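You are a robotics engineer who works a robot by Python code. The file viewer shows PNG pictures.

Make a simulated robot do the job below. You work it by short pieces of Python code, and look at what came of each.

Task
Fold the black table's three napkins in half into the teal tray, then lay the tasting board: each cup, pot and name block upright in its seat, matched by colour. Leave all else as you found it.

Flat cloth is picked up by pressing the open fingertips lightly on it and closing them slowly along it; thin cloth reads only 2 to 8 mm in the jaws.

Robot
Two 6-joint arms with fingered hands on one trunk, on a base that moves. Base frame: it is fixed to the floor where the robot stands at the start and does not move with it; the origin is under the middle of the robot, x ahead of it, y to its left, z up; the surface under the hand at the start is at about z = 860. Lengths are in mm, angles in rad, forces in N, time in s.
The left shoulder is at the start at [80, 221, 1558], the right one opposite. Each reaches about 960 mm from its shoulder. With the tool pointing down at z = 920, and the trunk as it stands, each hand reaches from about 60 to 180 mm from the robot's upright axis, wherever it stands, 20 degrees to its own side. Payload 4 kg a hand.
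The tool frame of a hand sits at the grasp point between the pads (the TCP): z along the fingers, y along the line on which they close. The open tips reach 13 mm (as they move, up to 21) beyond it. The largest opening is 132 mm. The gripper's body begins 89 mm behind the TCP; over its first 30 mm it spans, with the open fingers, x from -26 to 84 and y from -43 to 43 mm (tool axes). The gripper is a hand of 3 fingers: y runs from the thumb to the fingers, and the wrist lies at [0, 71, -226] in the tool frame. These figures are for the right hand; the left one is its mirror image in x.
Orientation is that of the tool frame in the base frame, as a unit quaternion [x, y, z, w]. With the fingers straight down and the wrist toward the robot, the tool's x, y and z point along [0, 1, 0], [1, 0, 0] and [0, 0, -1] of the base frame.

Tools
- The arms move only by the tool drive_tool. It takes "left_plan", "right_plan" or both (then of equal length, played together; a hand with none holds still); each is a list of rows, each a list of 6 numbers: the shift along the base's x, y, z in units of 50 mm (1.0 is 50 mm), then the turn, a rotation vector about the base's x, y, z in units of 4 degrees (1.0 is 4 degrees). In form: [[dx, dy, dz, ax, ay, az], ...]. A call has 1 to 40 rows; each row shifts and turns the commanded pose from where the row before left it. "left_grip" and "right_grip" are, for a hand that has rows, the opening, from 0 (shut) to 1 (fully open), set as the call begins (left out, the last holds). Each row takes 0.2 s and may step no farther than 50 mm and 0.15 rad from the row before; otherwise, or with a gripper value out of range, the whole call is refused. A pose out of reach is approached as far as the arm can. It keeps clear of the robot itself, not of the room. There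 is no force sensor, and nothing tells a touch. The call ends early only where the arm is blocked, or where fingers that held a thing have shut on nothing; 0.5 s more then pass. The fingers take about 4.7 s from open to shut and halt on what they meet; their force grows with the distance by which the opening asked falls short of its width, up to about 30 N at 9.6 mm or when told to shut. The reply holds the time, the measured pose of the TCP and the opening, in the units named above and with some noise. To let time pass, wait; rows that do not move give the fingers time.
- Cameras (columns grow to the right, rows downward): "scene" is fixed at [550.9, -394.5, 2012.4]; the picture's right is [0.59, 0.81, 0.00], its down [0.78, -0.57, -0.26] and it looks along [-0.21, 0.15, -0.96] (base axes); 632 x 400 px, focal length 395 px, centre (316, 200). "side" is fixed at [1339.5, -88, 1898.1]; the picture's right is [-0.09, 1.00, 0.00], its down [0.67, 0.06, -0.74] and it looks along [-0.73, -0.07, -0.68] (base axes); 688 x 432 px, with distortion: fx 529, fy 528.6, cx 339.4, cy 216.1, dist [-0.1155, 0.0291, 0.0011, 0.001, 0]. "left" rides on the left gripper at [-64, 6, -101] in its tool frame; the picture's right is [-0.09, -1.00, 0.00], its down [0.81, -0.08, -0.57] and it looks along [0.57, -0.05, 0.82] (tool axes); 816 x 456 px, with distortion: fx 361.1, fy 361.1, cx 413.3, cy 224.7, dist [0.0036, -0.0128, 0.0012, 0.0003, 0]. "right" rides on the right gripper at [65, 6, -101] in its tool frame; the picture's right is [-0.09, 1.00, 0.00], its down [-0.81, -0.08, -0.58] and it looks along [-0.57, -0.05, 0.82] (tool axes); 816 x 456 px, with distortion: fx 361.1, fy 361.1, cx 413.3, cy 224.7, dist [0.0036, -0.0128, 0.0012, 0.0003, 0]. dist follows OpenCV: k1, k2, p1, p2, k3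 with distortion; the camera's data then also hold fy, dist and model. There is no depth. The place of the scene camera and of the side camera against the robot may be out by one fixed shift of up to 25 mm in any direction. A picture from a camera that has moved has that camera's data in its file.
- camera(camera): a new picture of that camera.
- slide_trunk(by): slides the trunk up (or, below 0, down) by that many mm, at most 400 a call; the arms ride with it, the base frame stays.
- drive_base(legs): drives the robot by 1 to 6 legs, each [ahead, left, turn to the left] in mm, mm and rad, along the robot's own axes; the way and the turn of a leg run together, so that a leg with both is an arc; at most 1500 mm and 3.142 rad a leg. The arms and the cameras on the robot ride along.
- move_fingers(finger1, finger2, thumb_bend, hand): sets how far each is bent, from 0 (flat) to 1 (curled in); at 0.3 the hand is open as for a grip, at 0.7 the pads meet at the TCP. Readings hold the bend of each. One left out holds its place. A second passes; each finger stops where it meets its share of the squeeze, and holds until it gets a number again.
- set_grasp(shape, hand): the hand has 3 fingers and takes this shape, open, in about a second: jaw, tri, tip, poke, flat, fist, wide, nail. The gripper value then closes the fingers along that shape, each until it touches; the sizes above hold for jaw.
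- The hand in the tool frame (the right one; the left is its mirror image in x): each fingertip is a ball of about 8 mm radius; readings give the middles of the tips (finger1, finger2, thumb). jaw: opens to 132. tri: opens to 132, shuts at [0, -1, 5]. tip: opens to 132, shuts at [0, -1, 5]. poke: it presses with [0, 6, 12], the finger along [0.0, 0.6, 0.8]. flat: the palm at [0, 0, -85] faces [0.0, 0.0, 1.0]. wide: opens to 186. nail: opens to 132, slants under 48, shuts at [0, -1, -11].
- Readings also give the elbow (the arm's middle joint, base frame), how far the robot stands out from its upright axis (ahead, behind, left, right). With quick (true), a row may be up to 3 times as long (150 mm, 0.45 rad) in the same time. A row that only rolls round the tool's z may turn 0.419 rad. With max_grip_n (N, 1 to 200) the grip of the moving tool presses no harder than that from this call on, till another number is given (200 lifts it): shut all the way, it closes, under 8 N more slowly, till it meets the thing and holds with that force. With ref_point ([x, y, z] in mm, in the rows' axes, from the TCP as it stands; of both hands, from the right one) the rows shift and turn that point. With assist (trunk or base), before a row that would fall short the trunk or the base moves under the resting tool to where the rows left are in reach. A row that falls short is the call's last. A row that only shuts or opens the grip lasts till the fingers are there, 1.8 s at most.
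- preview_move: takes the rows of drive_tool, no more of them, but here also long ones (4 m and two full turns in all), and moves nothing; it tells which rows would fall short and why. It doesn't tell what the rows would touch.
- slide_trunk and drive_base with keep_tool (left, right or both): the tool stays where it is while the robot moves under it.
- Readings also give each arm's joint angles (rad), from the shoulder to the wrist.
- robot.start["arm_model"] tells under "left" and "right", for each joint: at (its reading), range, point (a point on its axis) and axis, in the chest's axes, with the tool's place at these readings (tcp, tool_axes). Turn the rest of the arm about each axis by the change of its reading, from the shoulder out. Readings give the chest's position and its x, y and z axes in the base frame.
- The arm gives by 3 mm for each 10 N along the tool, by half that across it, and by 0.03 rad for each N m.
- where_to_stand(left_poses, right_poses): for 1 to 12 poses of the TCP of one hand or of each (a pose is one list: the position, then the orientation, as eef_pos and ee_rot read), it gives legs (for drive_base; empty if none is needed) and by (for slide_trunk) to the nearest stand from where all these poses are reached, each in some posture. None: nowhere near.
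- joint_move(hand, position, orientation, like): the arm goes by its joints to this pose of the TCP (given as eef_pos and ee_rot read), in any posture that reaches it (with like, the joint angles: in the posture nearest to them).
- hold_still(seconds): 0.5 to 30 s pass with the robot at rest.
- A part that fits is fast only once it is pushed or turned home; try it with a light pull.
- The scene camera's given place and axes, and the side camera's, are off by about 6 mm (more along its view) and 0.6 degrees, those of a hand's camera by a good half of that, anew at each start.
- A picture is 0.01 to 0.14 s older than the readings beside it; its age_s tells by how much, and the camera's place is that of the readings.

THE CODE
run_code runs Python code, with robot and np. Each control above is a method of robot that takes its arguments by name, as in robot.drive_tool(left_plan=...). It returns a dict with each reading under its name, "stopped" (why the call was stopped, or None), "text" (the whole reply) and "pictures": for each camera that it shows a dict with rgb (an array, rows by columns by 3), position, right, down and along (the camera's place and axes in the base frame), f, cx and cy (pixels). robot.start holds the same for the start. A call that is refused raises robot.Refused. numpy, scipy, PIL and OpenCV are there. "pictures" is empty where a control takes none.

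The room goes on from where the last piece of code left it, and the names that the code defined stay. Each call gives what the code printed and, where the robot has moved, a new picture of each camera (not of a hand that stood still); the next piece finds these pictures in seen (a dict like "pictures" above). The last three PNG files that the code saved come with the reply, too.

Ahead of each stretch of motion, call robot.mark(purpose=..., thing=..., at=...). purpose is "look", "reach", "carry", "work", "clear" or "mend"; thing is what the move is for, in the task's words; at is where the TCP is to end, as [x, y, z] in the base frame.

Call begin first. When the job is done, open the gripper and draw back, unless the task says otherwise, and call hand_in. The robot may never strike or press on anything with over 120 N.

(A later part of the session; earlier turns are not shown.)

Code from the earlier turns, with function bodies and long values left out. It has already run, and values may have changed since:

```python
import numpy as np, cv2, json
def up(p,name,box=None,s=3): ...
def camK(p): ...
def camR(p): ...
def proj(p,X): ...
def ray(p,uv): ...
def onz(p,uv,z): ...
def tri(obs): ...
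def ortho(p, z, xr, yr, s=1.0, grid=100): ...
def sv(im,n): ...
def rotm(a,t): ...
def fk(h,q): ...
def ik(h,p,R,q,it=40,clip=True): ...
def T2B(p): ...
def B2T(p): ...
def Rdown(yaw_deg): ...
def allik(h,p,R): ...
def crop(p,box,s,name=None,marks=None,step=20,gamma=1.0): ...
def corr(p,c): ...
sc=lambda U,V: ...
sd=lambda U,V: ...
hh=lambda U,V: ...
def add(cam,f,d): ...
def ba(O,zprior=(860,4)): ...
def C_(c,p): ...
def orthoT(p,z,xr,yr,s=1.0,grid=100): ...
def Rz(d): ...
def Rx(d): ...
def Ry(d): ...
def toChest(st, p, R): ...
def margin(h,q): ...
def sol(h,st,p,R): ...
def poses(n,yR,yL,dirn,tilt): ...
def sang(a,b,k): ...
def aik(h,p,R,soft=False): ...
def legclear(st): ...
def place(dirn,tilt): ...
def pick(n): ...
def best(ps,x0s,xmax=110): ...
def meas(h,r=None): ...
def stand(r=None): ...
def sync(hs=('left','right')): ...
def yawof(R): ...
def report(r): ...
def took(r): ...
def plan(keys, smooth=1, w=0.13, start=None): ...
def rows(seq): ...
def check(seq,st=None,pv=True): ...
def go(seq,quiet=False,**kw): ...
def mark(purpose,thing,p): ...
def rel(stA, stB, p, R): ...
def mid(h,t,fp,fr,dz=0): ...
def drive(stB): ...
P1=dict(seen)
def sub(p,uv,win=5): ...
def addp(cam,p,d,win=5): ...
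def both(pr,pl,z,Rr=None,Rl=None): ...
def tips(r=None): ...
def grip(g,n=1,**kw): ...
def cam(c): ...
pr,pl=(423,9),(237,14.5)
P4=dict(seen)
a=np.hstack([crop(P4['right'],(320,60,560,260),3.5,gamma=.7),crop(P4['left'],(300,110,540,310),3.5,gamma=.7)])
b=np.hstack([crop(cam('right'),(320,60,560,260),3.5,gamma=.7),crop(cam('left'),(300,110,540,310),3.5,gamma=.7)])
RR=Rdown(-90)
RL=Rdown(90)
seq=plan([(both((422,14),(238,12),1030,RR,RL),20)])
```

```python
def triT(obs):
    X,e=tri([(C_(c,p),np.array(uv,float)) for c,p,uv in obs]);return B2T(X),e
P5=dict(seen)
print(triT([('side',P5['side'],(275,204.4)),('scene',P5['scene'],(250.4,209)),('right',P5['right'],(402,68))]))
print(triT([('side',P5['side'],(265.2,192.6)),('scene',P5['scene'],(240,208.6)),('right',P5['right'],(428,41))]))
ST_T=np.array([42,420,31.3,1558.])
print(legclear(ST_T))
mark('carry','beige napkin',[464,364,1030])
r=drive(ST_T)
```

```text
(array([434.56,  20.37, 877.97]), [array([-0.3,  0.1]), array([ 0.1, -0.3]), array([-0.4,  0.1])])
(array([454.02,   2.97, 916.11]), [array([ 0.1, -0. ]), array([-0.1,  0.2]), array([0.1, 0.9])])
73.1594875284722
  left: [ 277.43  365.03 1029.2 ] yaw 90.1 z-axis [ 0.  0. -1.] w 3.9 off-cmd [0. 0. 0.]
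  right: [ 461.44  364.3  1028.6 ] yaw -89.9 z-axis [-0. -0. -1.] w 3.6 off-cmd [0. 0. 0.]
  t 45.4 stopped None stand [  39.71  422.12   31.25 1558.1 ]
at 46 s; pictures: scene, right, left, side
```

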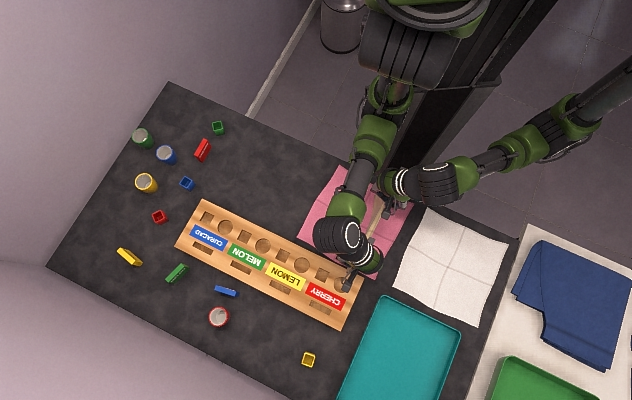

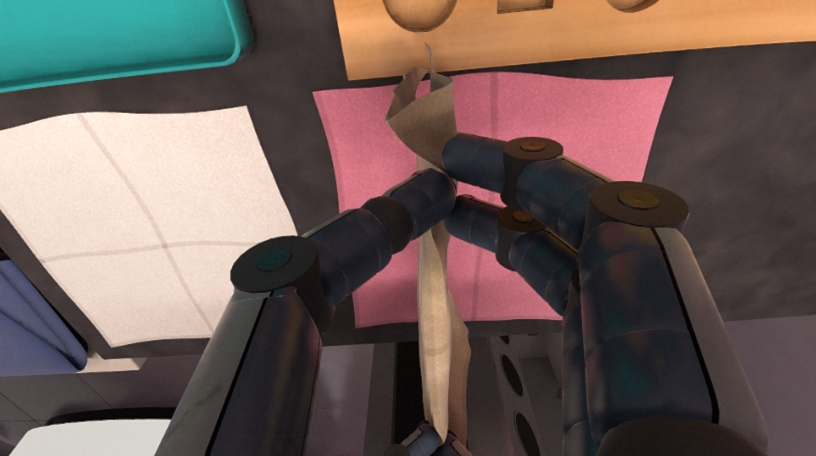

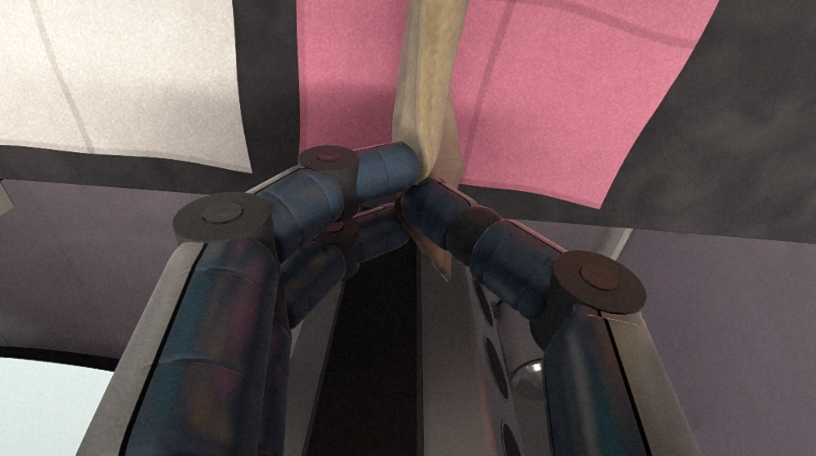

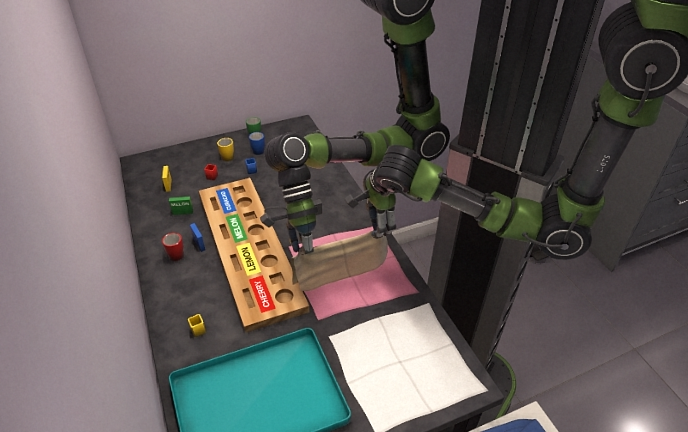

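```python
DX=184
def pair(Xc,Y,z,tilt=0,dY=0,dz=0):
    return {'right':([Xc+DX/2,Y+dY/2,z+dz/2],Rx(tilt)@Rdown(-90)),'left':([Xc-DX/2,Y-dY/2,z-dz/2],Rx(tilt)@Rdown(90))}
seq=plan([(pair(400,385,1052),30),(pair(600,505,1055),35),(pair(645,515,1050),25)]);check(seq)
for t in(0,-10,-20,20):
  for Y,z in((520,985),(640,888),(660,888),(540,888)):
    k=pair(645,Y,z,t);print(t,Y,z,[sol(h,stand(),*k[h]) for h in k])
```

```text
left 13 rows; q min [-1.2  -0.05  1.24  0.54 -1.68  1.78] max [-0.67  0.52  1.95  0.69 -1.44  2.28] maxstep 0.1
  right 13 rows; q min [ 0.22 -0.37  1.34  0.66 -1.76  1.82] max [ 0.47  0.45  2.23  0.71 -1.54  2.02] maxstep 0.11
every row is in reach
left fingertips at the last pose, as now bent (base frame): [[725.0, -256.0, 1046.0], [714.0, -235.0, 1046.0], [709.0, -251.0, 1048.0]]
right fingertips at the last pose, as now bent (base frame): [[789.0, -431.0, 1046.0], [779.0, -409.0, 1046.0], [795.0, -414.0, 1049.0]]
0 520 985 [array([ 0.22,  0.45,  1.15,  0.67, -1.39,  1.85]), array([-0.66,  0.52,  1.04,  0.7 , -1.49,  1.65])]
0 640 888 [array([ 0.  ,  0.  , -0.09,  0.  , -1.  ,  0.  ]), array([-0.44,  0.68,  0.46,  0.72, -1.31,  1.21])]
0 660 888 [array([ 0.  ,  0.  , -0.13,  0.  , -1.  ,  0.  ]), array([-0.41,  0.7 ,  0.42,  0.72, -1.31,  1.17])]
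0 540 888 [array([ 0.18,  0.59,  0.63,  0.75, -1.07,  1.61]), array([-0.62,  0.67,  0.48,  0.76, -1.21,  1.35])]
-10 520 985 [array([ 0.15,  0.5 ,  1.11,  0.49, -1.41,  1.93]), array([-0.59,  0.52,  1.  ,  0.87, -1.5 ,  1.56])]
-10 640 888 [array([ 0.  ,  0.  , -0.15,  0.  , -1.  ,  0.  ]), array([ 0.  ,  0.  , -0.04,  0.  , -1.  ,  0.  ])]
-10 660 888 [array([ 0.  ,  0.  , -0.19,  0.  , -1.  ,  0.  ]), array([ 0.  ,  0.  , -0.06,  0.  , -1.  ,  0.  ])]
-10 540 888 [array([ 0.12,  0.66,  0.53,  0.56, -1.03,  1.74]), array([ 0.  ,  0.  , -0.01,  0.  , -1.  ,  0.  ])]
-20 520 985 [array([ 0.08,  0.56,  1.01,  0.32, -1.42,  2.01]), array([-0.53,  0.53,  0.91,  1.05, -1.52,  1.45])]
-20 640 888 [array([ 0.  ,  0.  , -0.24,  0.  , -1.  ,  0.  ]), array([ 0.  ,  0.  , -0.14,  0.  , -1.  ,  0.  ])]
-20 660 888 [array([ 0.  ,  0.  , -0.29,  0.  , -1.  ,  0.  ]), array([ 0.  ,  0.  , -0.16,  0.  , -1.  ,  0.  ])]
-20 540 888 [array([ 0.  ,  0.  , -0.02,  0.  , -1.  ,  0.  ]), array([ 0.  ,  0.  , -0.08,  0.  , -1.  ,  0.  ])]
20 520 985 [array([ 0.35,  0.4 ,  1.12,  1.05, -1.38,  1.62]), array([-0.8 ,  0.57,  0.99,  0.34, -1.47,  1.8 ])]
20 640 888 [array([ 0.  ,  0.  , -0.08,  0.  , -1.  ,  0.  ]), array([-0.59,  0.62,  0.61,  0.37, -1.23,  1.49])]
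20 660 888 [array([ 0.  ,  0.  , -0.11,  0.  , -1.  ,  0.  ]), array([-0.55,  0.62,  0.61,  0.37, -1.25,  1.46])]
20 540 888 [array([ 0.31,  0.59,  0.5 ,  1.18, -1.15,  1.24]), array([-0.76,  0.72,  0.41,  0.39, -1.09,  1.62])]
at 47 s; pictures: scene, side
```

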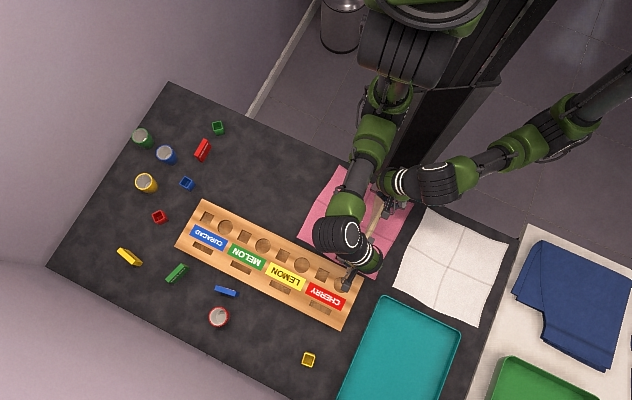

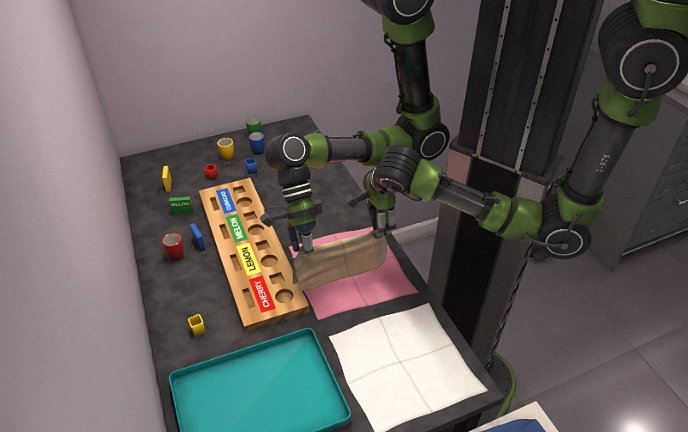

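```python
mark('carry','beige napkin',[737,515,1050])
r=go(seq)
sv(np.hstack([crop(cam('side'),(150,220,350,400),4.5),crop(cam('scene'),(340,250,500,400),5.4)]),'b.png')
```

```text
left: [ 553.47  513.5  1049.8 ] yaw 90.1 z-axis [-0.  0. -1.] w 3.6 off-cmd [ 0.47 -1.5  -0.2 ]
  right: [ 737.41  513.71 1049.2 ] yaw -89.9 z-axis [-0.  0. -1.] w 3.0 off-cmd [ 0.41 -1.29 -0.8 ]
  t 49.9 stopped None stand [  39.67  422.03   31.25 1558.1 ]
at 50 s; pictures: scene, right, left, side, b.png
```

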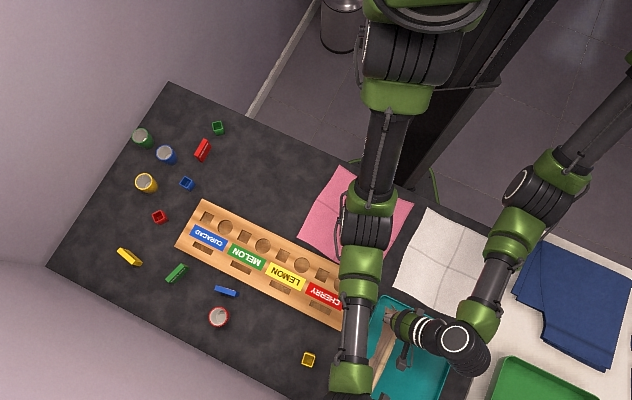

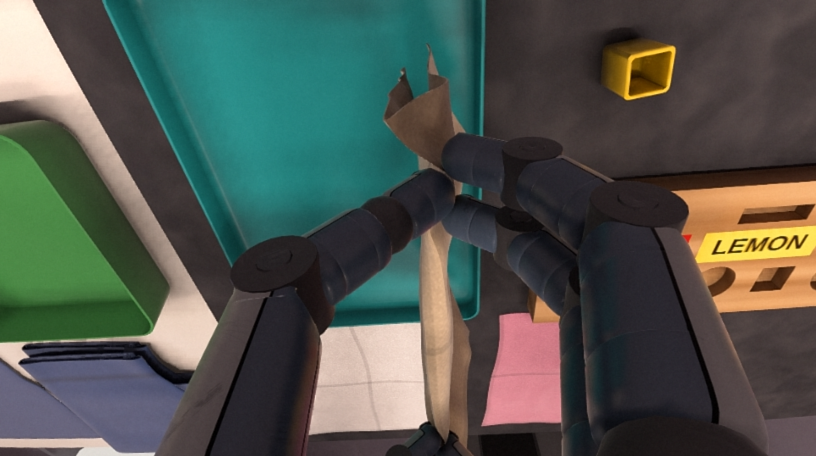

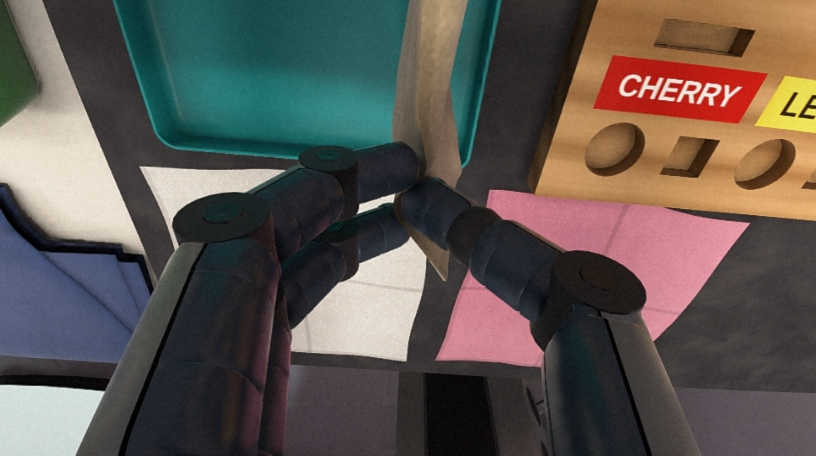

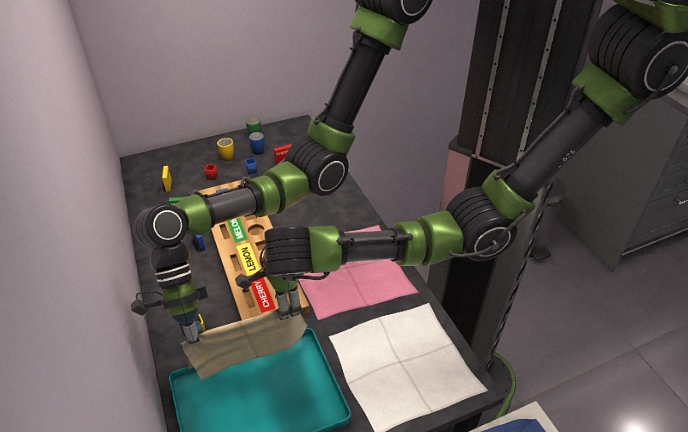

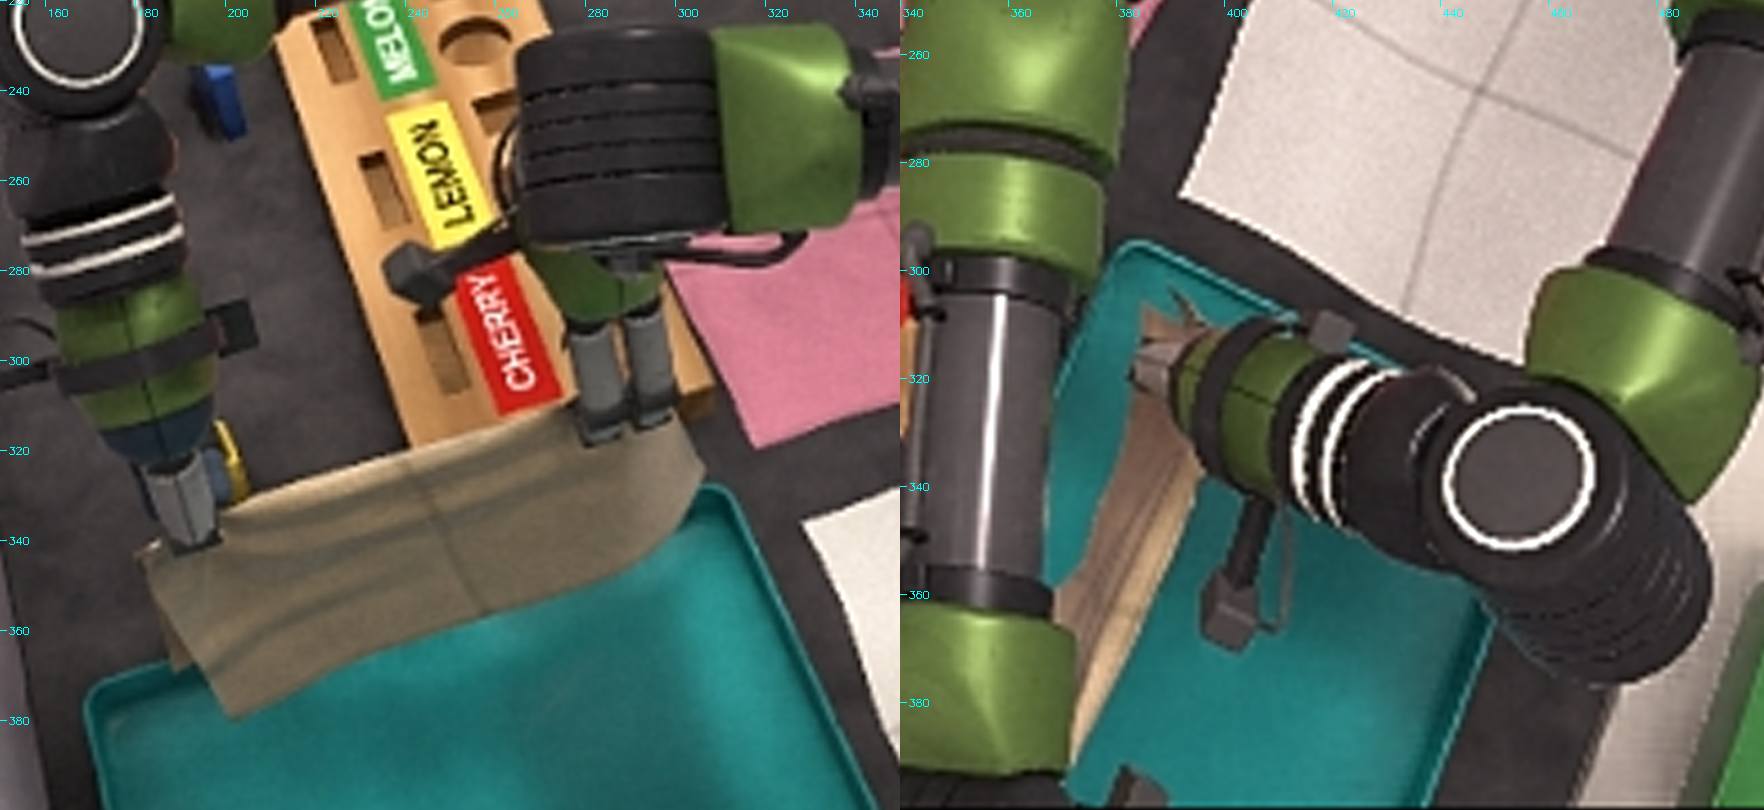

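```python
P6=dict(seen)
def onY(c,p,uv,Y):
    q=C_(c,p);o=B2T(q['position']);v=B2T(ray(q,uv)[0]);return o+v*(Y-o[1])/v[1]
s=lambda U,V:(150+U/4.5,220+V/4.5)
for uv in[(236,720),(330,663),(490,614),(620,565),(660,538),(704,472),(408,457),(240,503),(560,405)]:
    print(uv,onY('side',P6['side'],s(*uv),516),onY('side',P6['side'],s(*uv),526))
print(triT([('side',P6['side'],s(236,720)),('right',P6['right'],(402,68))]))
print(triT([('side',P6['side'],s(175,672)),('right',P6['right'],(428,43))]))
a=orthoT(C_('scene',P1['scene']),888,(450,850),(420,760),2.2,50);b=orthoT(C_('side',P1['side']),888,(450,850),(420,760),2.2,50)
c=orthoT(C_('left',P6['left']),888,(450,850),(420,760),2.2,50);d=orthoT(C_('right',P6['right']),888,(450,850),(420,760),2.2,50)
sv(np.vstack([np.hstack([a,b]),np.hstack([c,d])]),'o1.png')
```

```text
(236, 720) [749.63 516.   896.53] [748.86 526.   912.06]
(330, 663) [700.92 516.   917.08] [700.91 526.   932.28]
(490, 614) [623.55 516.   913.35] [624.76 526.   928.62]
(620, 565) [558.18 516.   917.43] [560.41 526.   932.63]
(660, 538) [537.18 516.   928.34] [539.73 526.   943.36]
(704, 472) [512.76 516.   968.75] [515.7  526.   983.15]
(408, 457) [ 644.76  516.   1049.19] [ 645.63  526.   1062.33]
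(240, 503) [ 717.82  516.   1054.03] [ 717.55  526.   1067.09]
(560, 405) [ 575.7   516.   1051.55] [ 577.65  526.   1064.65]
(array([750.48, 520.59, 902.8 ]), [array([-0.5,  0.4]), array([0.8, 1.9])])
(array([768.9 , 503.95, 931.92]), [array([-0.,  0.]), array([0.1, 0.1])])
at 50 s; pictures: o1.png
```

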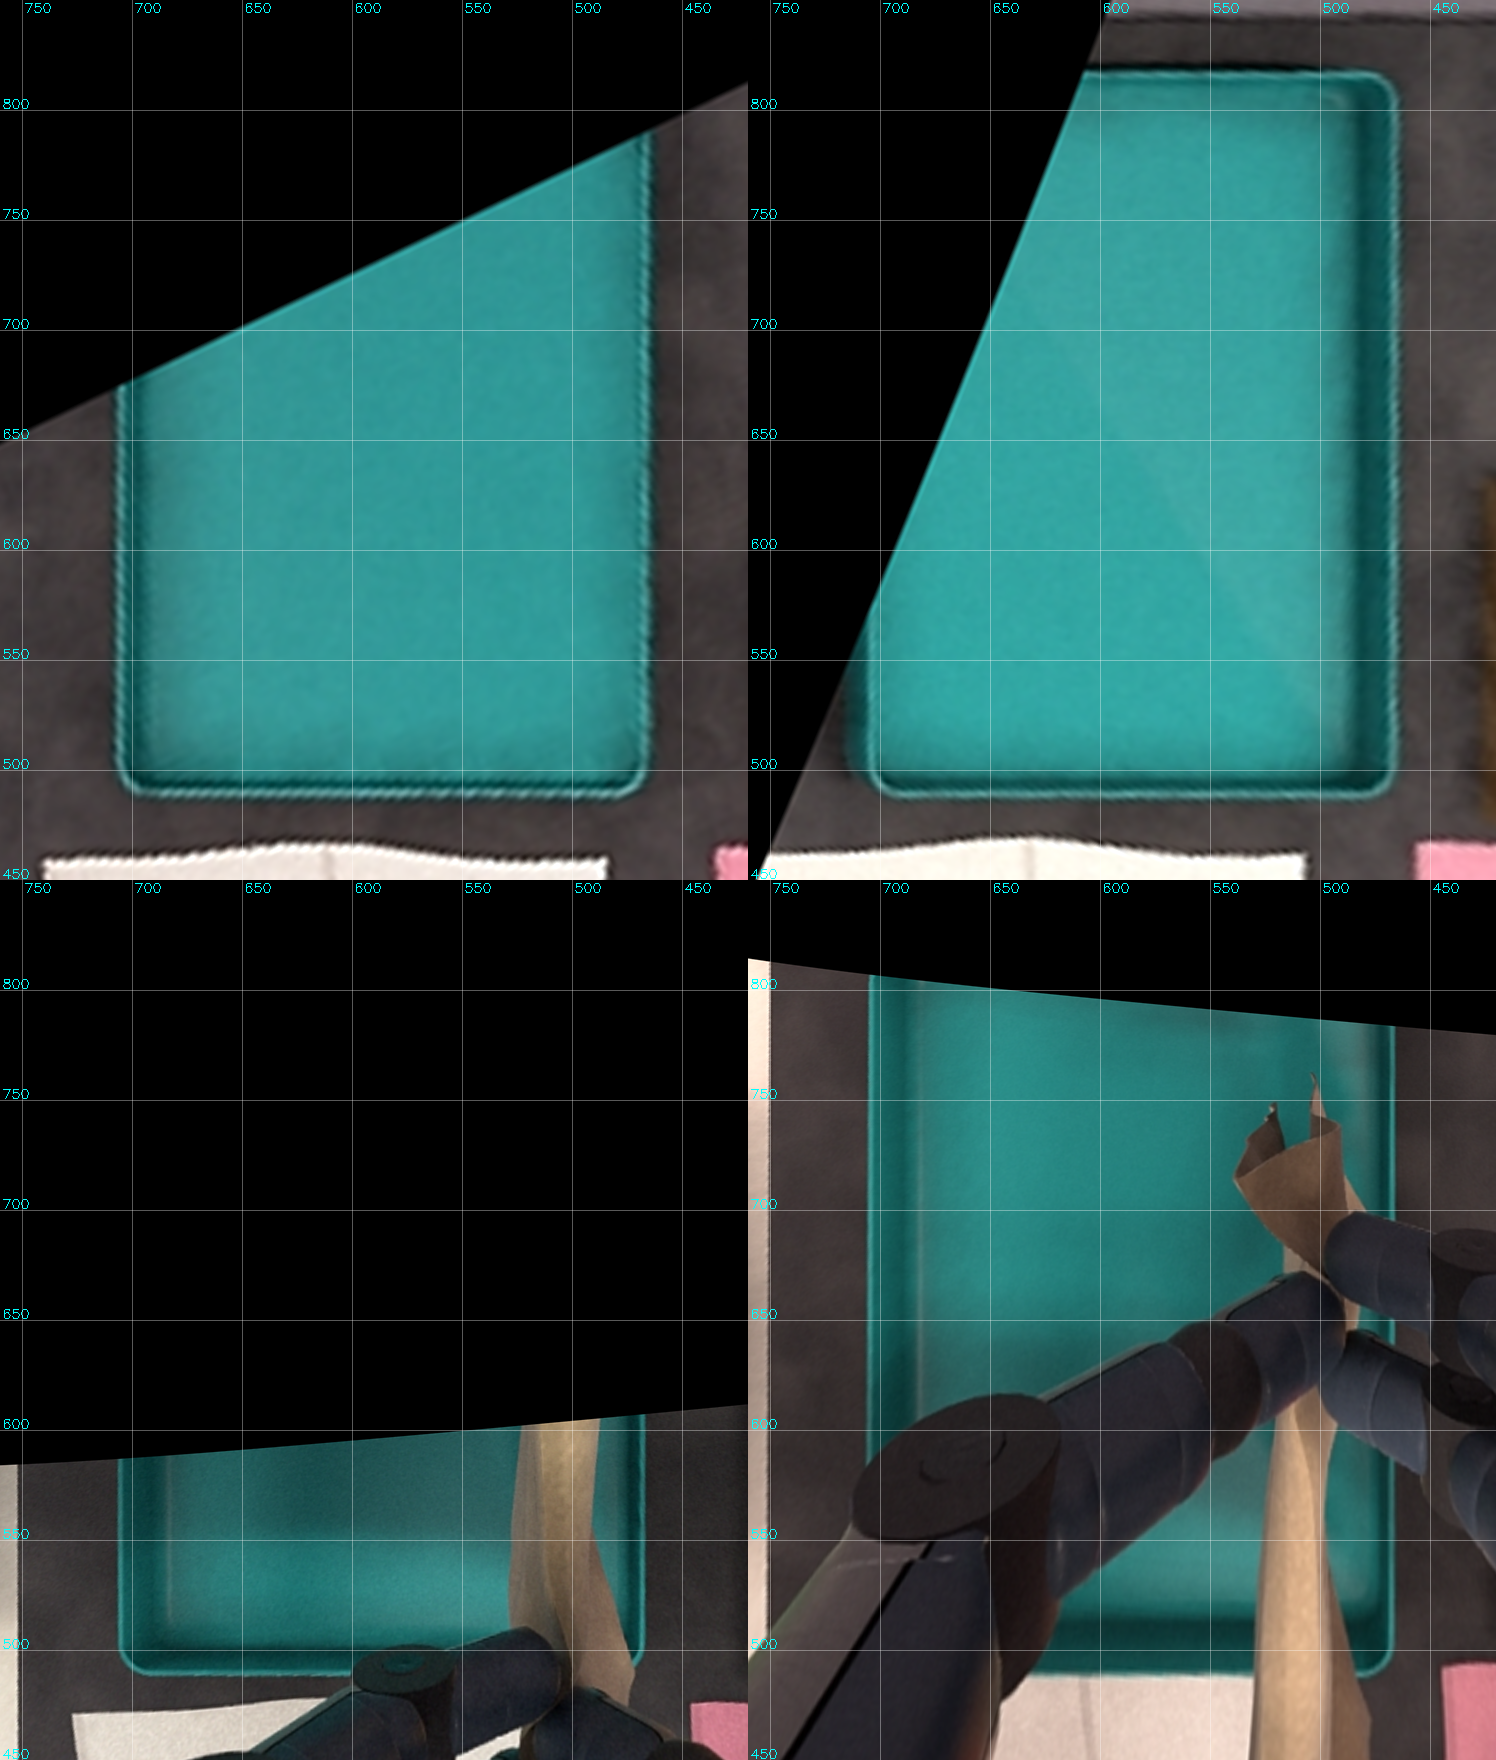

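```python
seq=plan([(pair(648,650,1040),30),(pair(648,680,1010),20),(pair(648,662,992),10),(pair(648,600,937),14)]);check(seq)
seq2=plan([(pair(648,541,887),14)],start={h:s[-1] for h,s in seq.items()});check(seq2,pv=False)
# finger joints in tool axes, from the hand picture
def intool(h,p,uv,x):
    q=C_(h,p);o=B2T(q['position']);v=B2T(ray(q,uv)[0]);pp,R=meas(h);o=R.T@(o-pp);v=R.T@v;return o+v*(x-o[0])/v[0]
for n,uv,x in(('tPIP',(274,258),11),('tDIP',(388,218),9),('fPIP',(638,201),22),('fDIP',(532,147),21)):print(n,intool('right',P6['right'],uv,x))
```

```text
left 19 rows; q min [-0.67  0.51  0.83  0.69 -1.75  1.43] max [-0.38  0.56  1.24  0.71 -1.46  1.78] maxstep 0.05
  right 19 rows; q min [-0.02  0.45  0.73  0.62 -1.54  1.78] max [ 0.23  0.71  1.34  0.7  -1.11  2.03] maxstep 0.08
every row is in reach
left fingertips at the last pose, as now bent (base frame): [[802.0, -219.0, 933.0], [791.0, -198.0, 933.0], [786.0, -214.0, 935.0]]
right fingertips at the last pose, as now bent (base frame): [[866.0, -393.0, 933.0], [856.0, -371.0, 933.0], [872.0, -377.0, 936.0]]
  left 8 rows; q min [-0.62  0.56  0.41  0.7  -1.46  1.32] max [-0.51  0.7   0.83  0.77 -1.18  1.43] maxstep 0.08
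  right 8 rows; q min [ 0.09  0.61  0.59  0.7  -1.11  1.59] max [ 0.18  0.62  0.73  0.76 -1.06  1.78] maxstep 0.03
tPIP [ 11.   -33.37 -35.8 ]
tDIP [  9.    -7.17 -19.29]
fPIP [ 22.    46.33 -39.79]
fDIP [21.   34.06 -7.31]
at 51 s; pictures: scene, side
```

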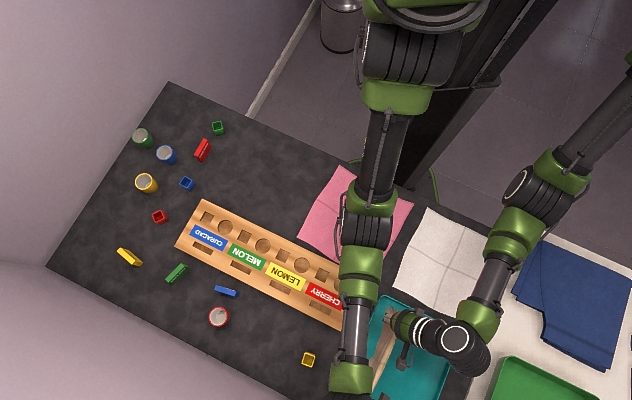

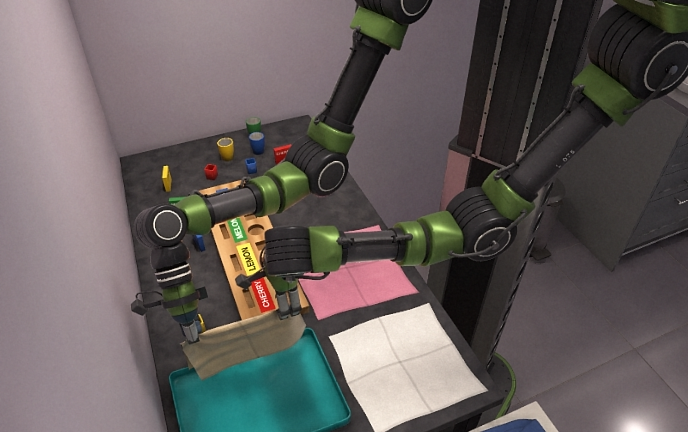

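```python
mark('work','beige napkin',[740,541,887])
r=go(seq)
```

```text
left: [555.88 599.51 937.2 ] yaw 90.2 z-axis [-0.  0. -1.] w 3.6 off-cmd [-0.12 -0.49  0.2 ]
  right: [740.12 599.   936.7 ] yaw -89.9 z-axis [ 0.  0. -1.] w 3.0 off-cmd [ 0.12 -1.   -0.3 ]
  t 55.6 stopped None stand [  39.67  422.03   31.25 1558.1 ]
at 56 s; pictures: scene, right, left, side
```

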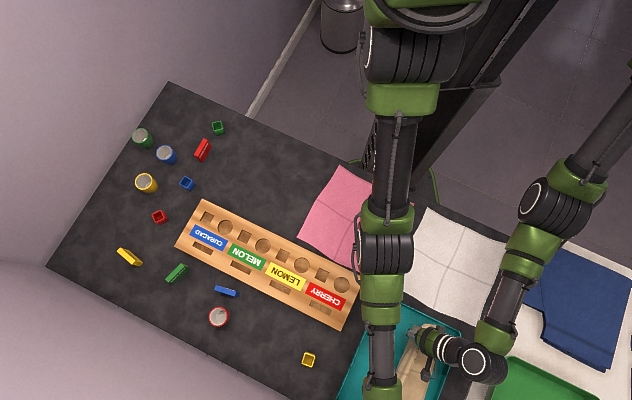

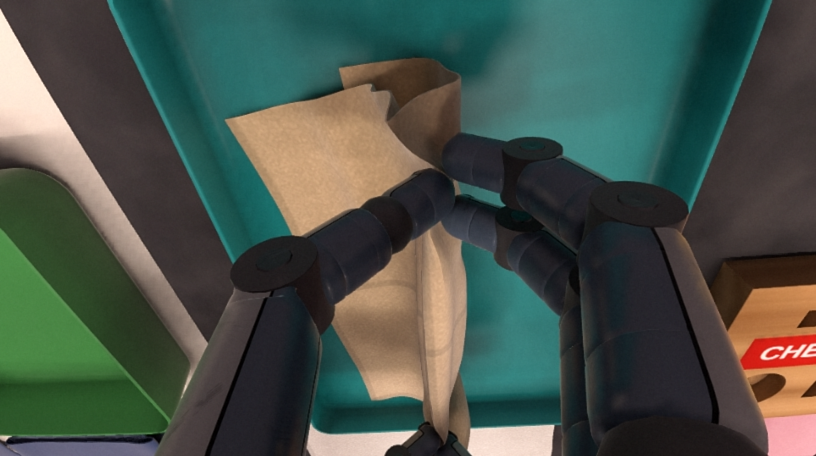

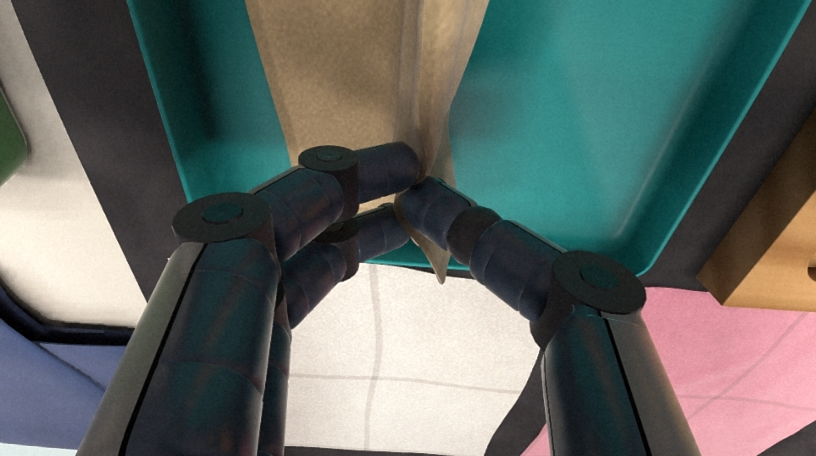

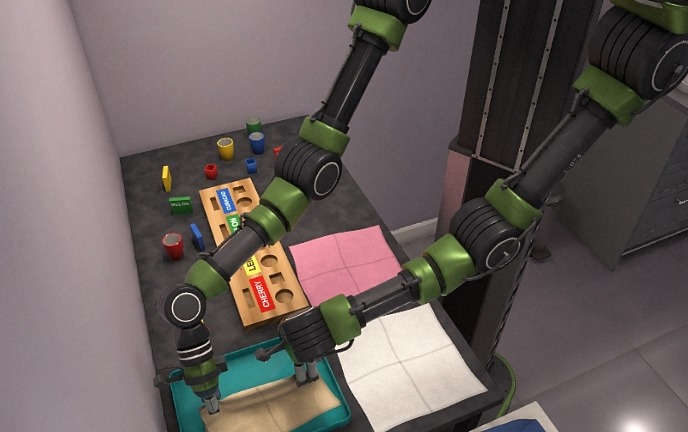

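```python
def trayview(ps,z=867,s=2.4,name='o1.png'):
    ims=[orthoT(C_(c,p),z,(470,830),(450,730),s,50) for c,p in ps]
    if len(ims)==4: sv(np.vstack([np.hstack(ims[:2]),np.hstack(ims[2:])]),name)
    else: sv(np.hstack(ims),name)
trayview([(c,seen[c]) for c in('right','left','side','scene')])
```

```text
at 56 s; pictures: o1.png
```

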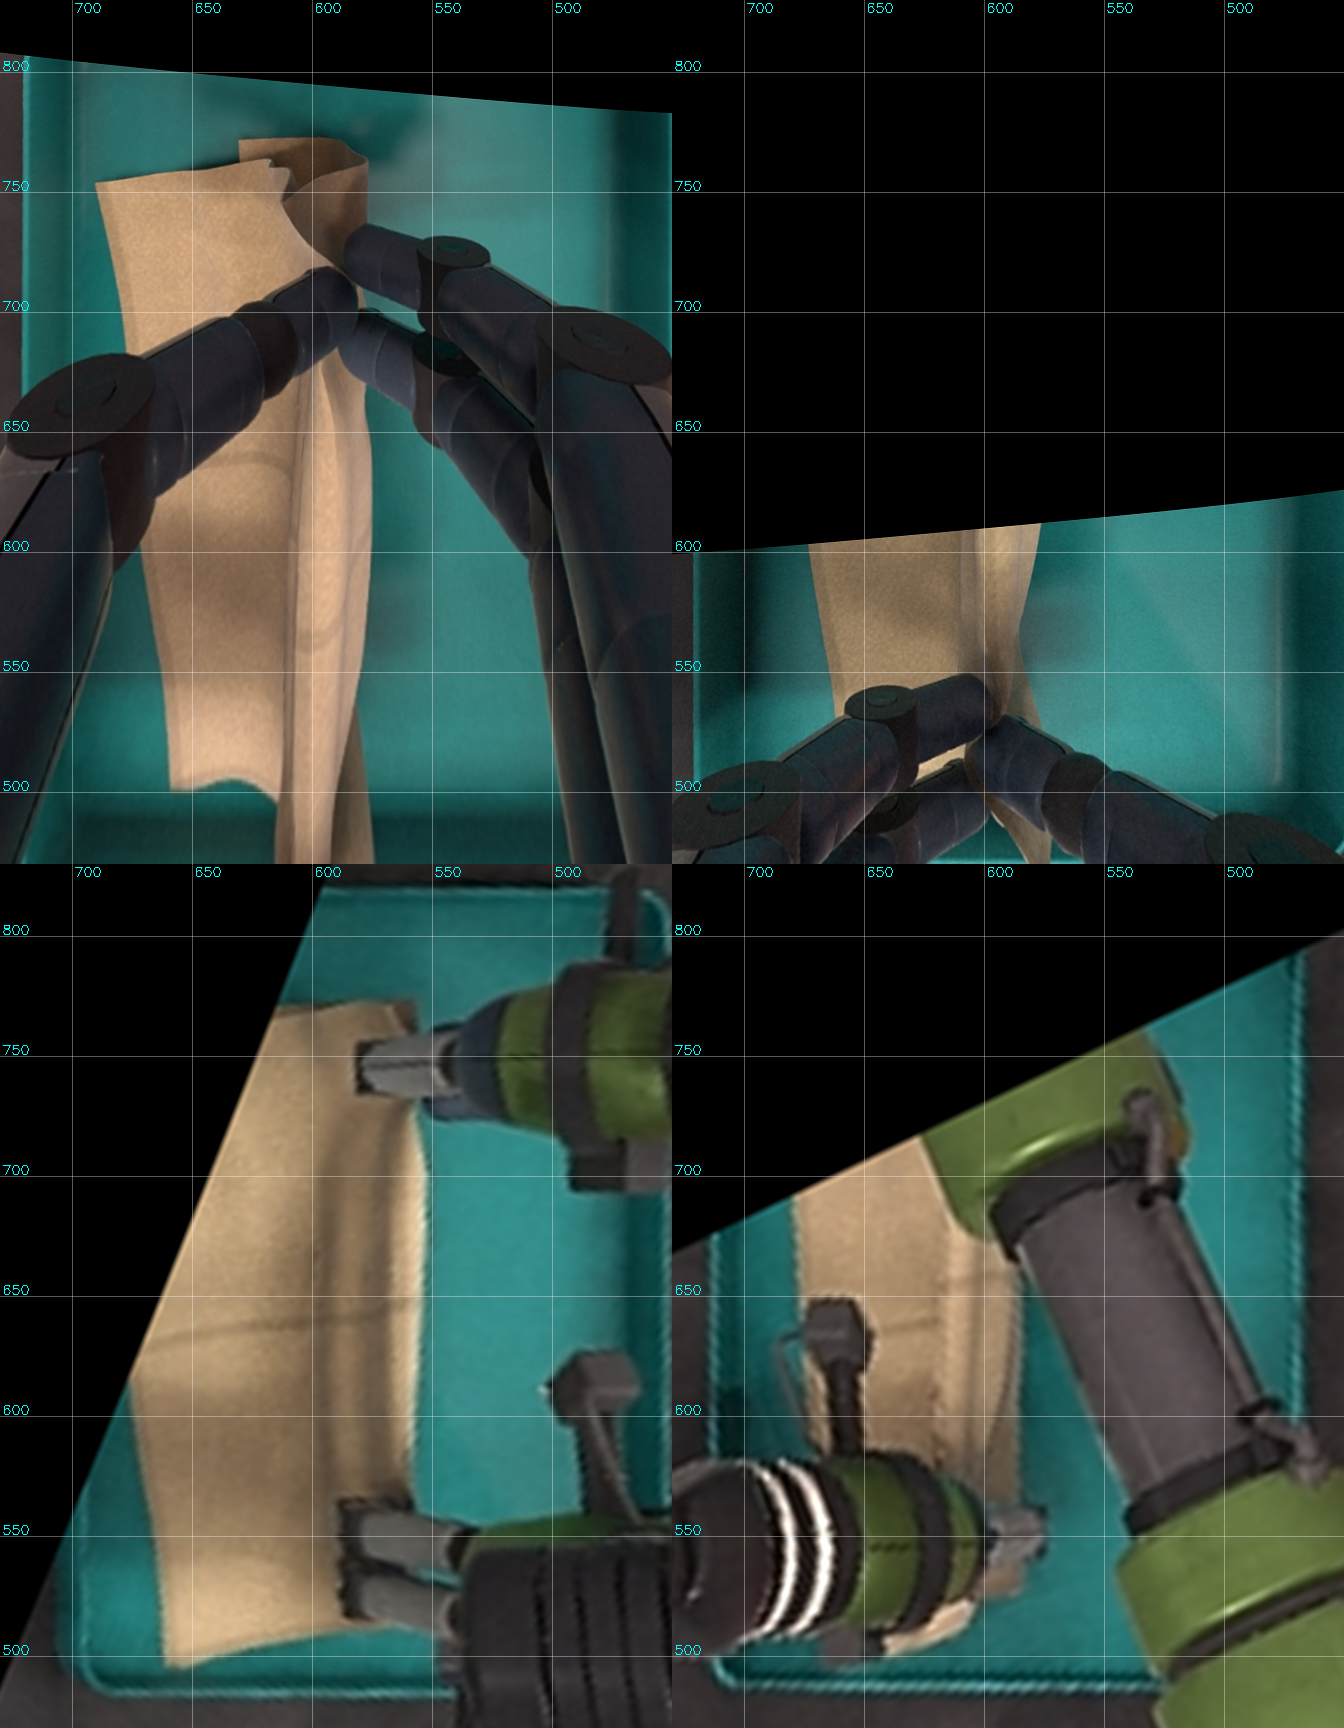

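```python
seq=plan([(pair(648,540,887,dY=-10),12)]);check(seq,pv=False)
r=go(seq)
pA={c:cam(c) for c in('right','left')}
mark('clear','beige napkin',[740,560,960])
r=go(plan([(pair(648,538,887,dY=-6),-3),(pair(648,538,890,dY=-6),-2),(pair(648,545,925,dY=-4),-2),(pair(648,565,965),-2)],smooth=0),left_grip=28/132,right_grip=28/132)
trayview([('right',pA['right']),('left',pA['left']),('right',cam('right')),('side',cam('side'))])
```

```text
left 9 rows; q min [-0.61  0.56  0.42  0.7  -1.46  1.32] max [-0.51  0.7   0.83  0.76 -1.19  1.43] maxstep 0.07
  right 9 rows; q min [ 0.09  0.6   0.61  0.7  -1.11  1.59] max [ 0.19  0.62  0.73  0.76 -1.07  1.78] maxstep 0.03
  left: [556.92 544.47 886.8 ] yaw 90.2 z-axis [-0.  0. -1.] w 3.9 off-cmd [ 0.92 -0.53 -0.2 ]
  right: [739.87 534.01 887.3 ] yaw -90.1 z-axis [-0.  0. -1.] w 3.0 off-cmd [-0.13 -0.99  0.3 ]
  t 58.2 stopped None stand [  39.67  422.03   31.25 1558.1 ]
  left: [555.16 564.5  964.5 ] yaw 90.1 z-axis [-0.  0. -1.] w 28.2 off-cmd [-0.84 -0.5  -0.5 ]
  right: [738.91 563.91 965.1 ] yaw -89.9 z-axis [ 0.  0. -1.] w 27.0 off-cmd [-1.09 -1.09  0.1 ]
  t 60.7 stopped None stand [  39.67  422.03   31.25 1558.1 ]
at 61 s; pictures: scene, right, left, side, o1.png
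```

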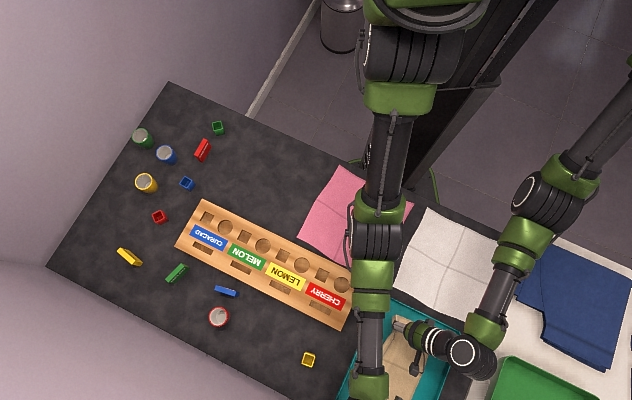

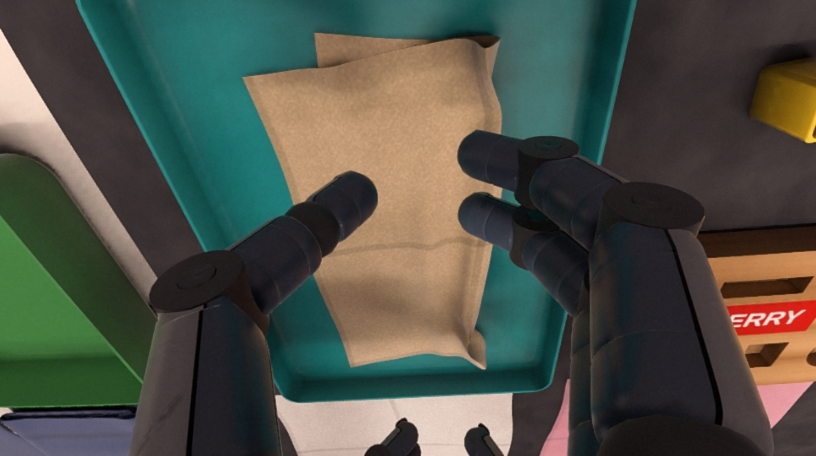

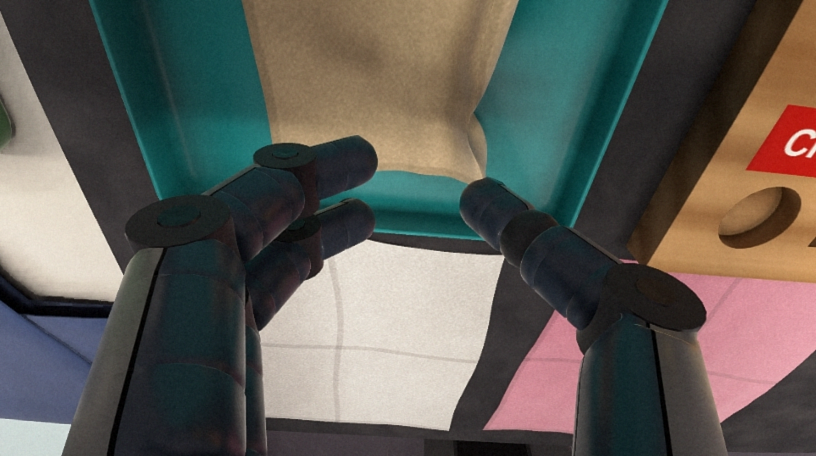

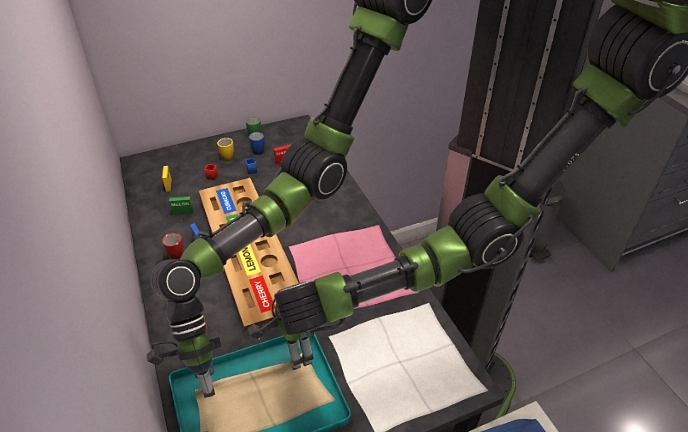

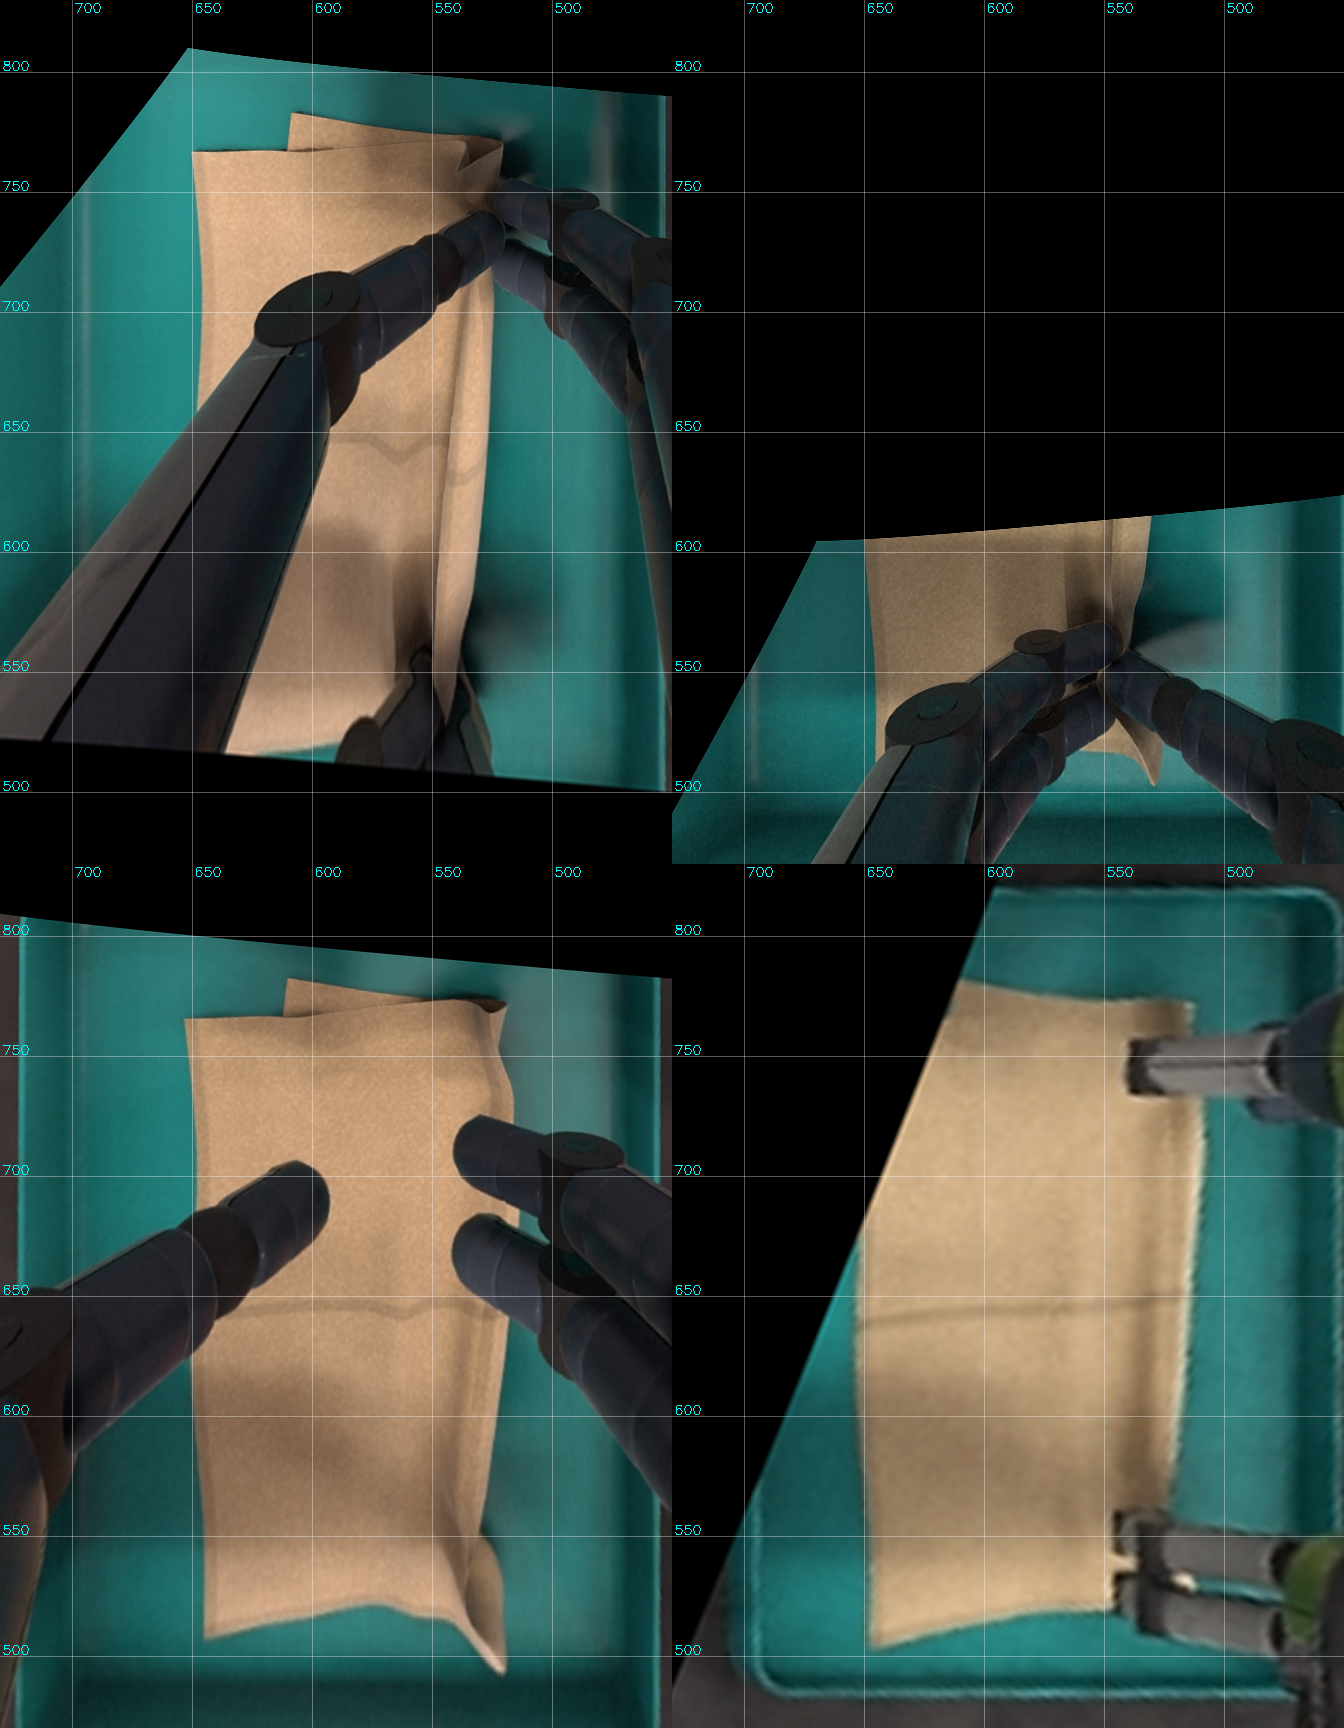

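```python
mark('mend','beige napkin',[741,530,879])
R_=Rdown(-90)@Rx(0.6)
r=go(plan([({'right':([741,570,890],R_)},30),({'right':([741,570,878.5],R_)},5)],smooth=0));tips()
```

```text
left: [554.89 564.42 964.5 ] yaw 90.1 z-axis [-0.  0. -1.] w 28.2 off-cmd [-1.11 -0.58 -0.5 ]
  right: [742.48 569.83 879.3 ] yaw -89.9 z-axis [ 0.    0.01 -1.  ] w 27.9 off-cmd [ 1.48 -0.17  0.8 ]
  t 62.6 stopped None stand [  39.67  422.03   31.25 1558.1 ]
   left tips tool [[-12.4, 21.8, 5.3], [12.0, 22.8, 4.8], [0.1, -23.0, 3.6]] table [[567.3, 586.3, 959.3], [542.9, 587.2, 959.8], [554.8, 541.4, 960.8]]
   right tips tool [[11.6, 22.1, 4.8], [-12.3, 21.6, 4.2], [-0.4, -23.1, 4.0]] table [[754.1, 547.8, 874.3], [730.2, 548.3, 874.8], [742.1, 593.0, 875.6]]
at 63 s; pictures: scene, right, side
```

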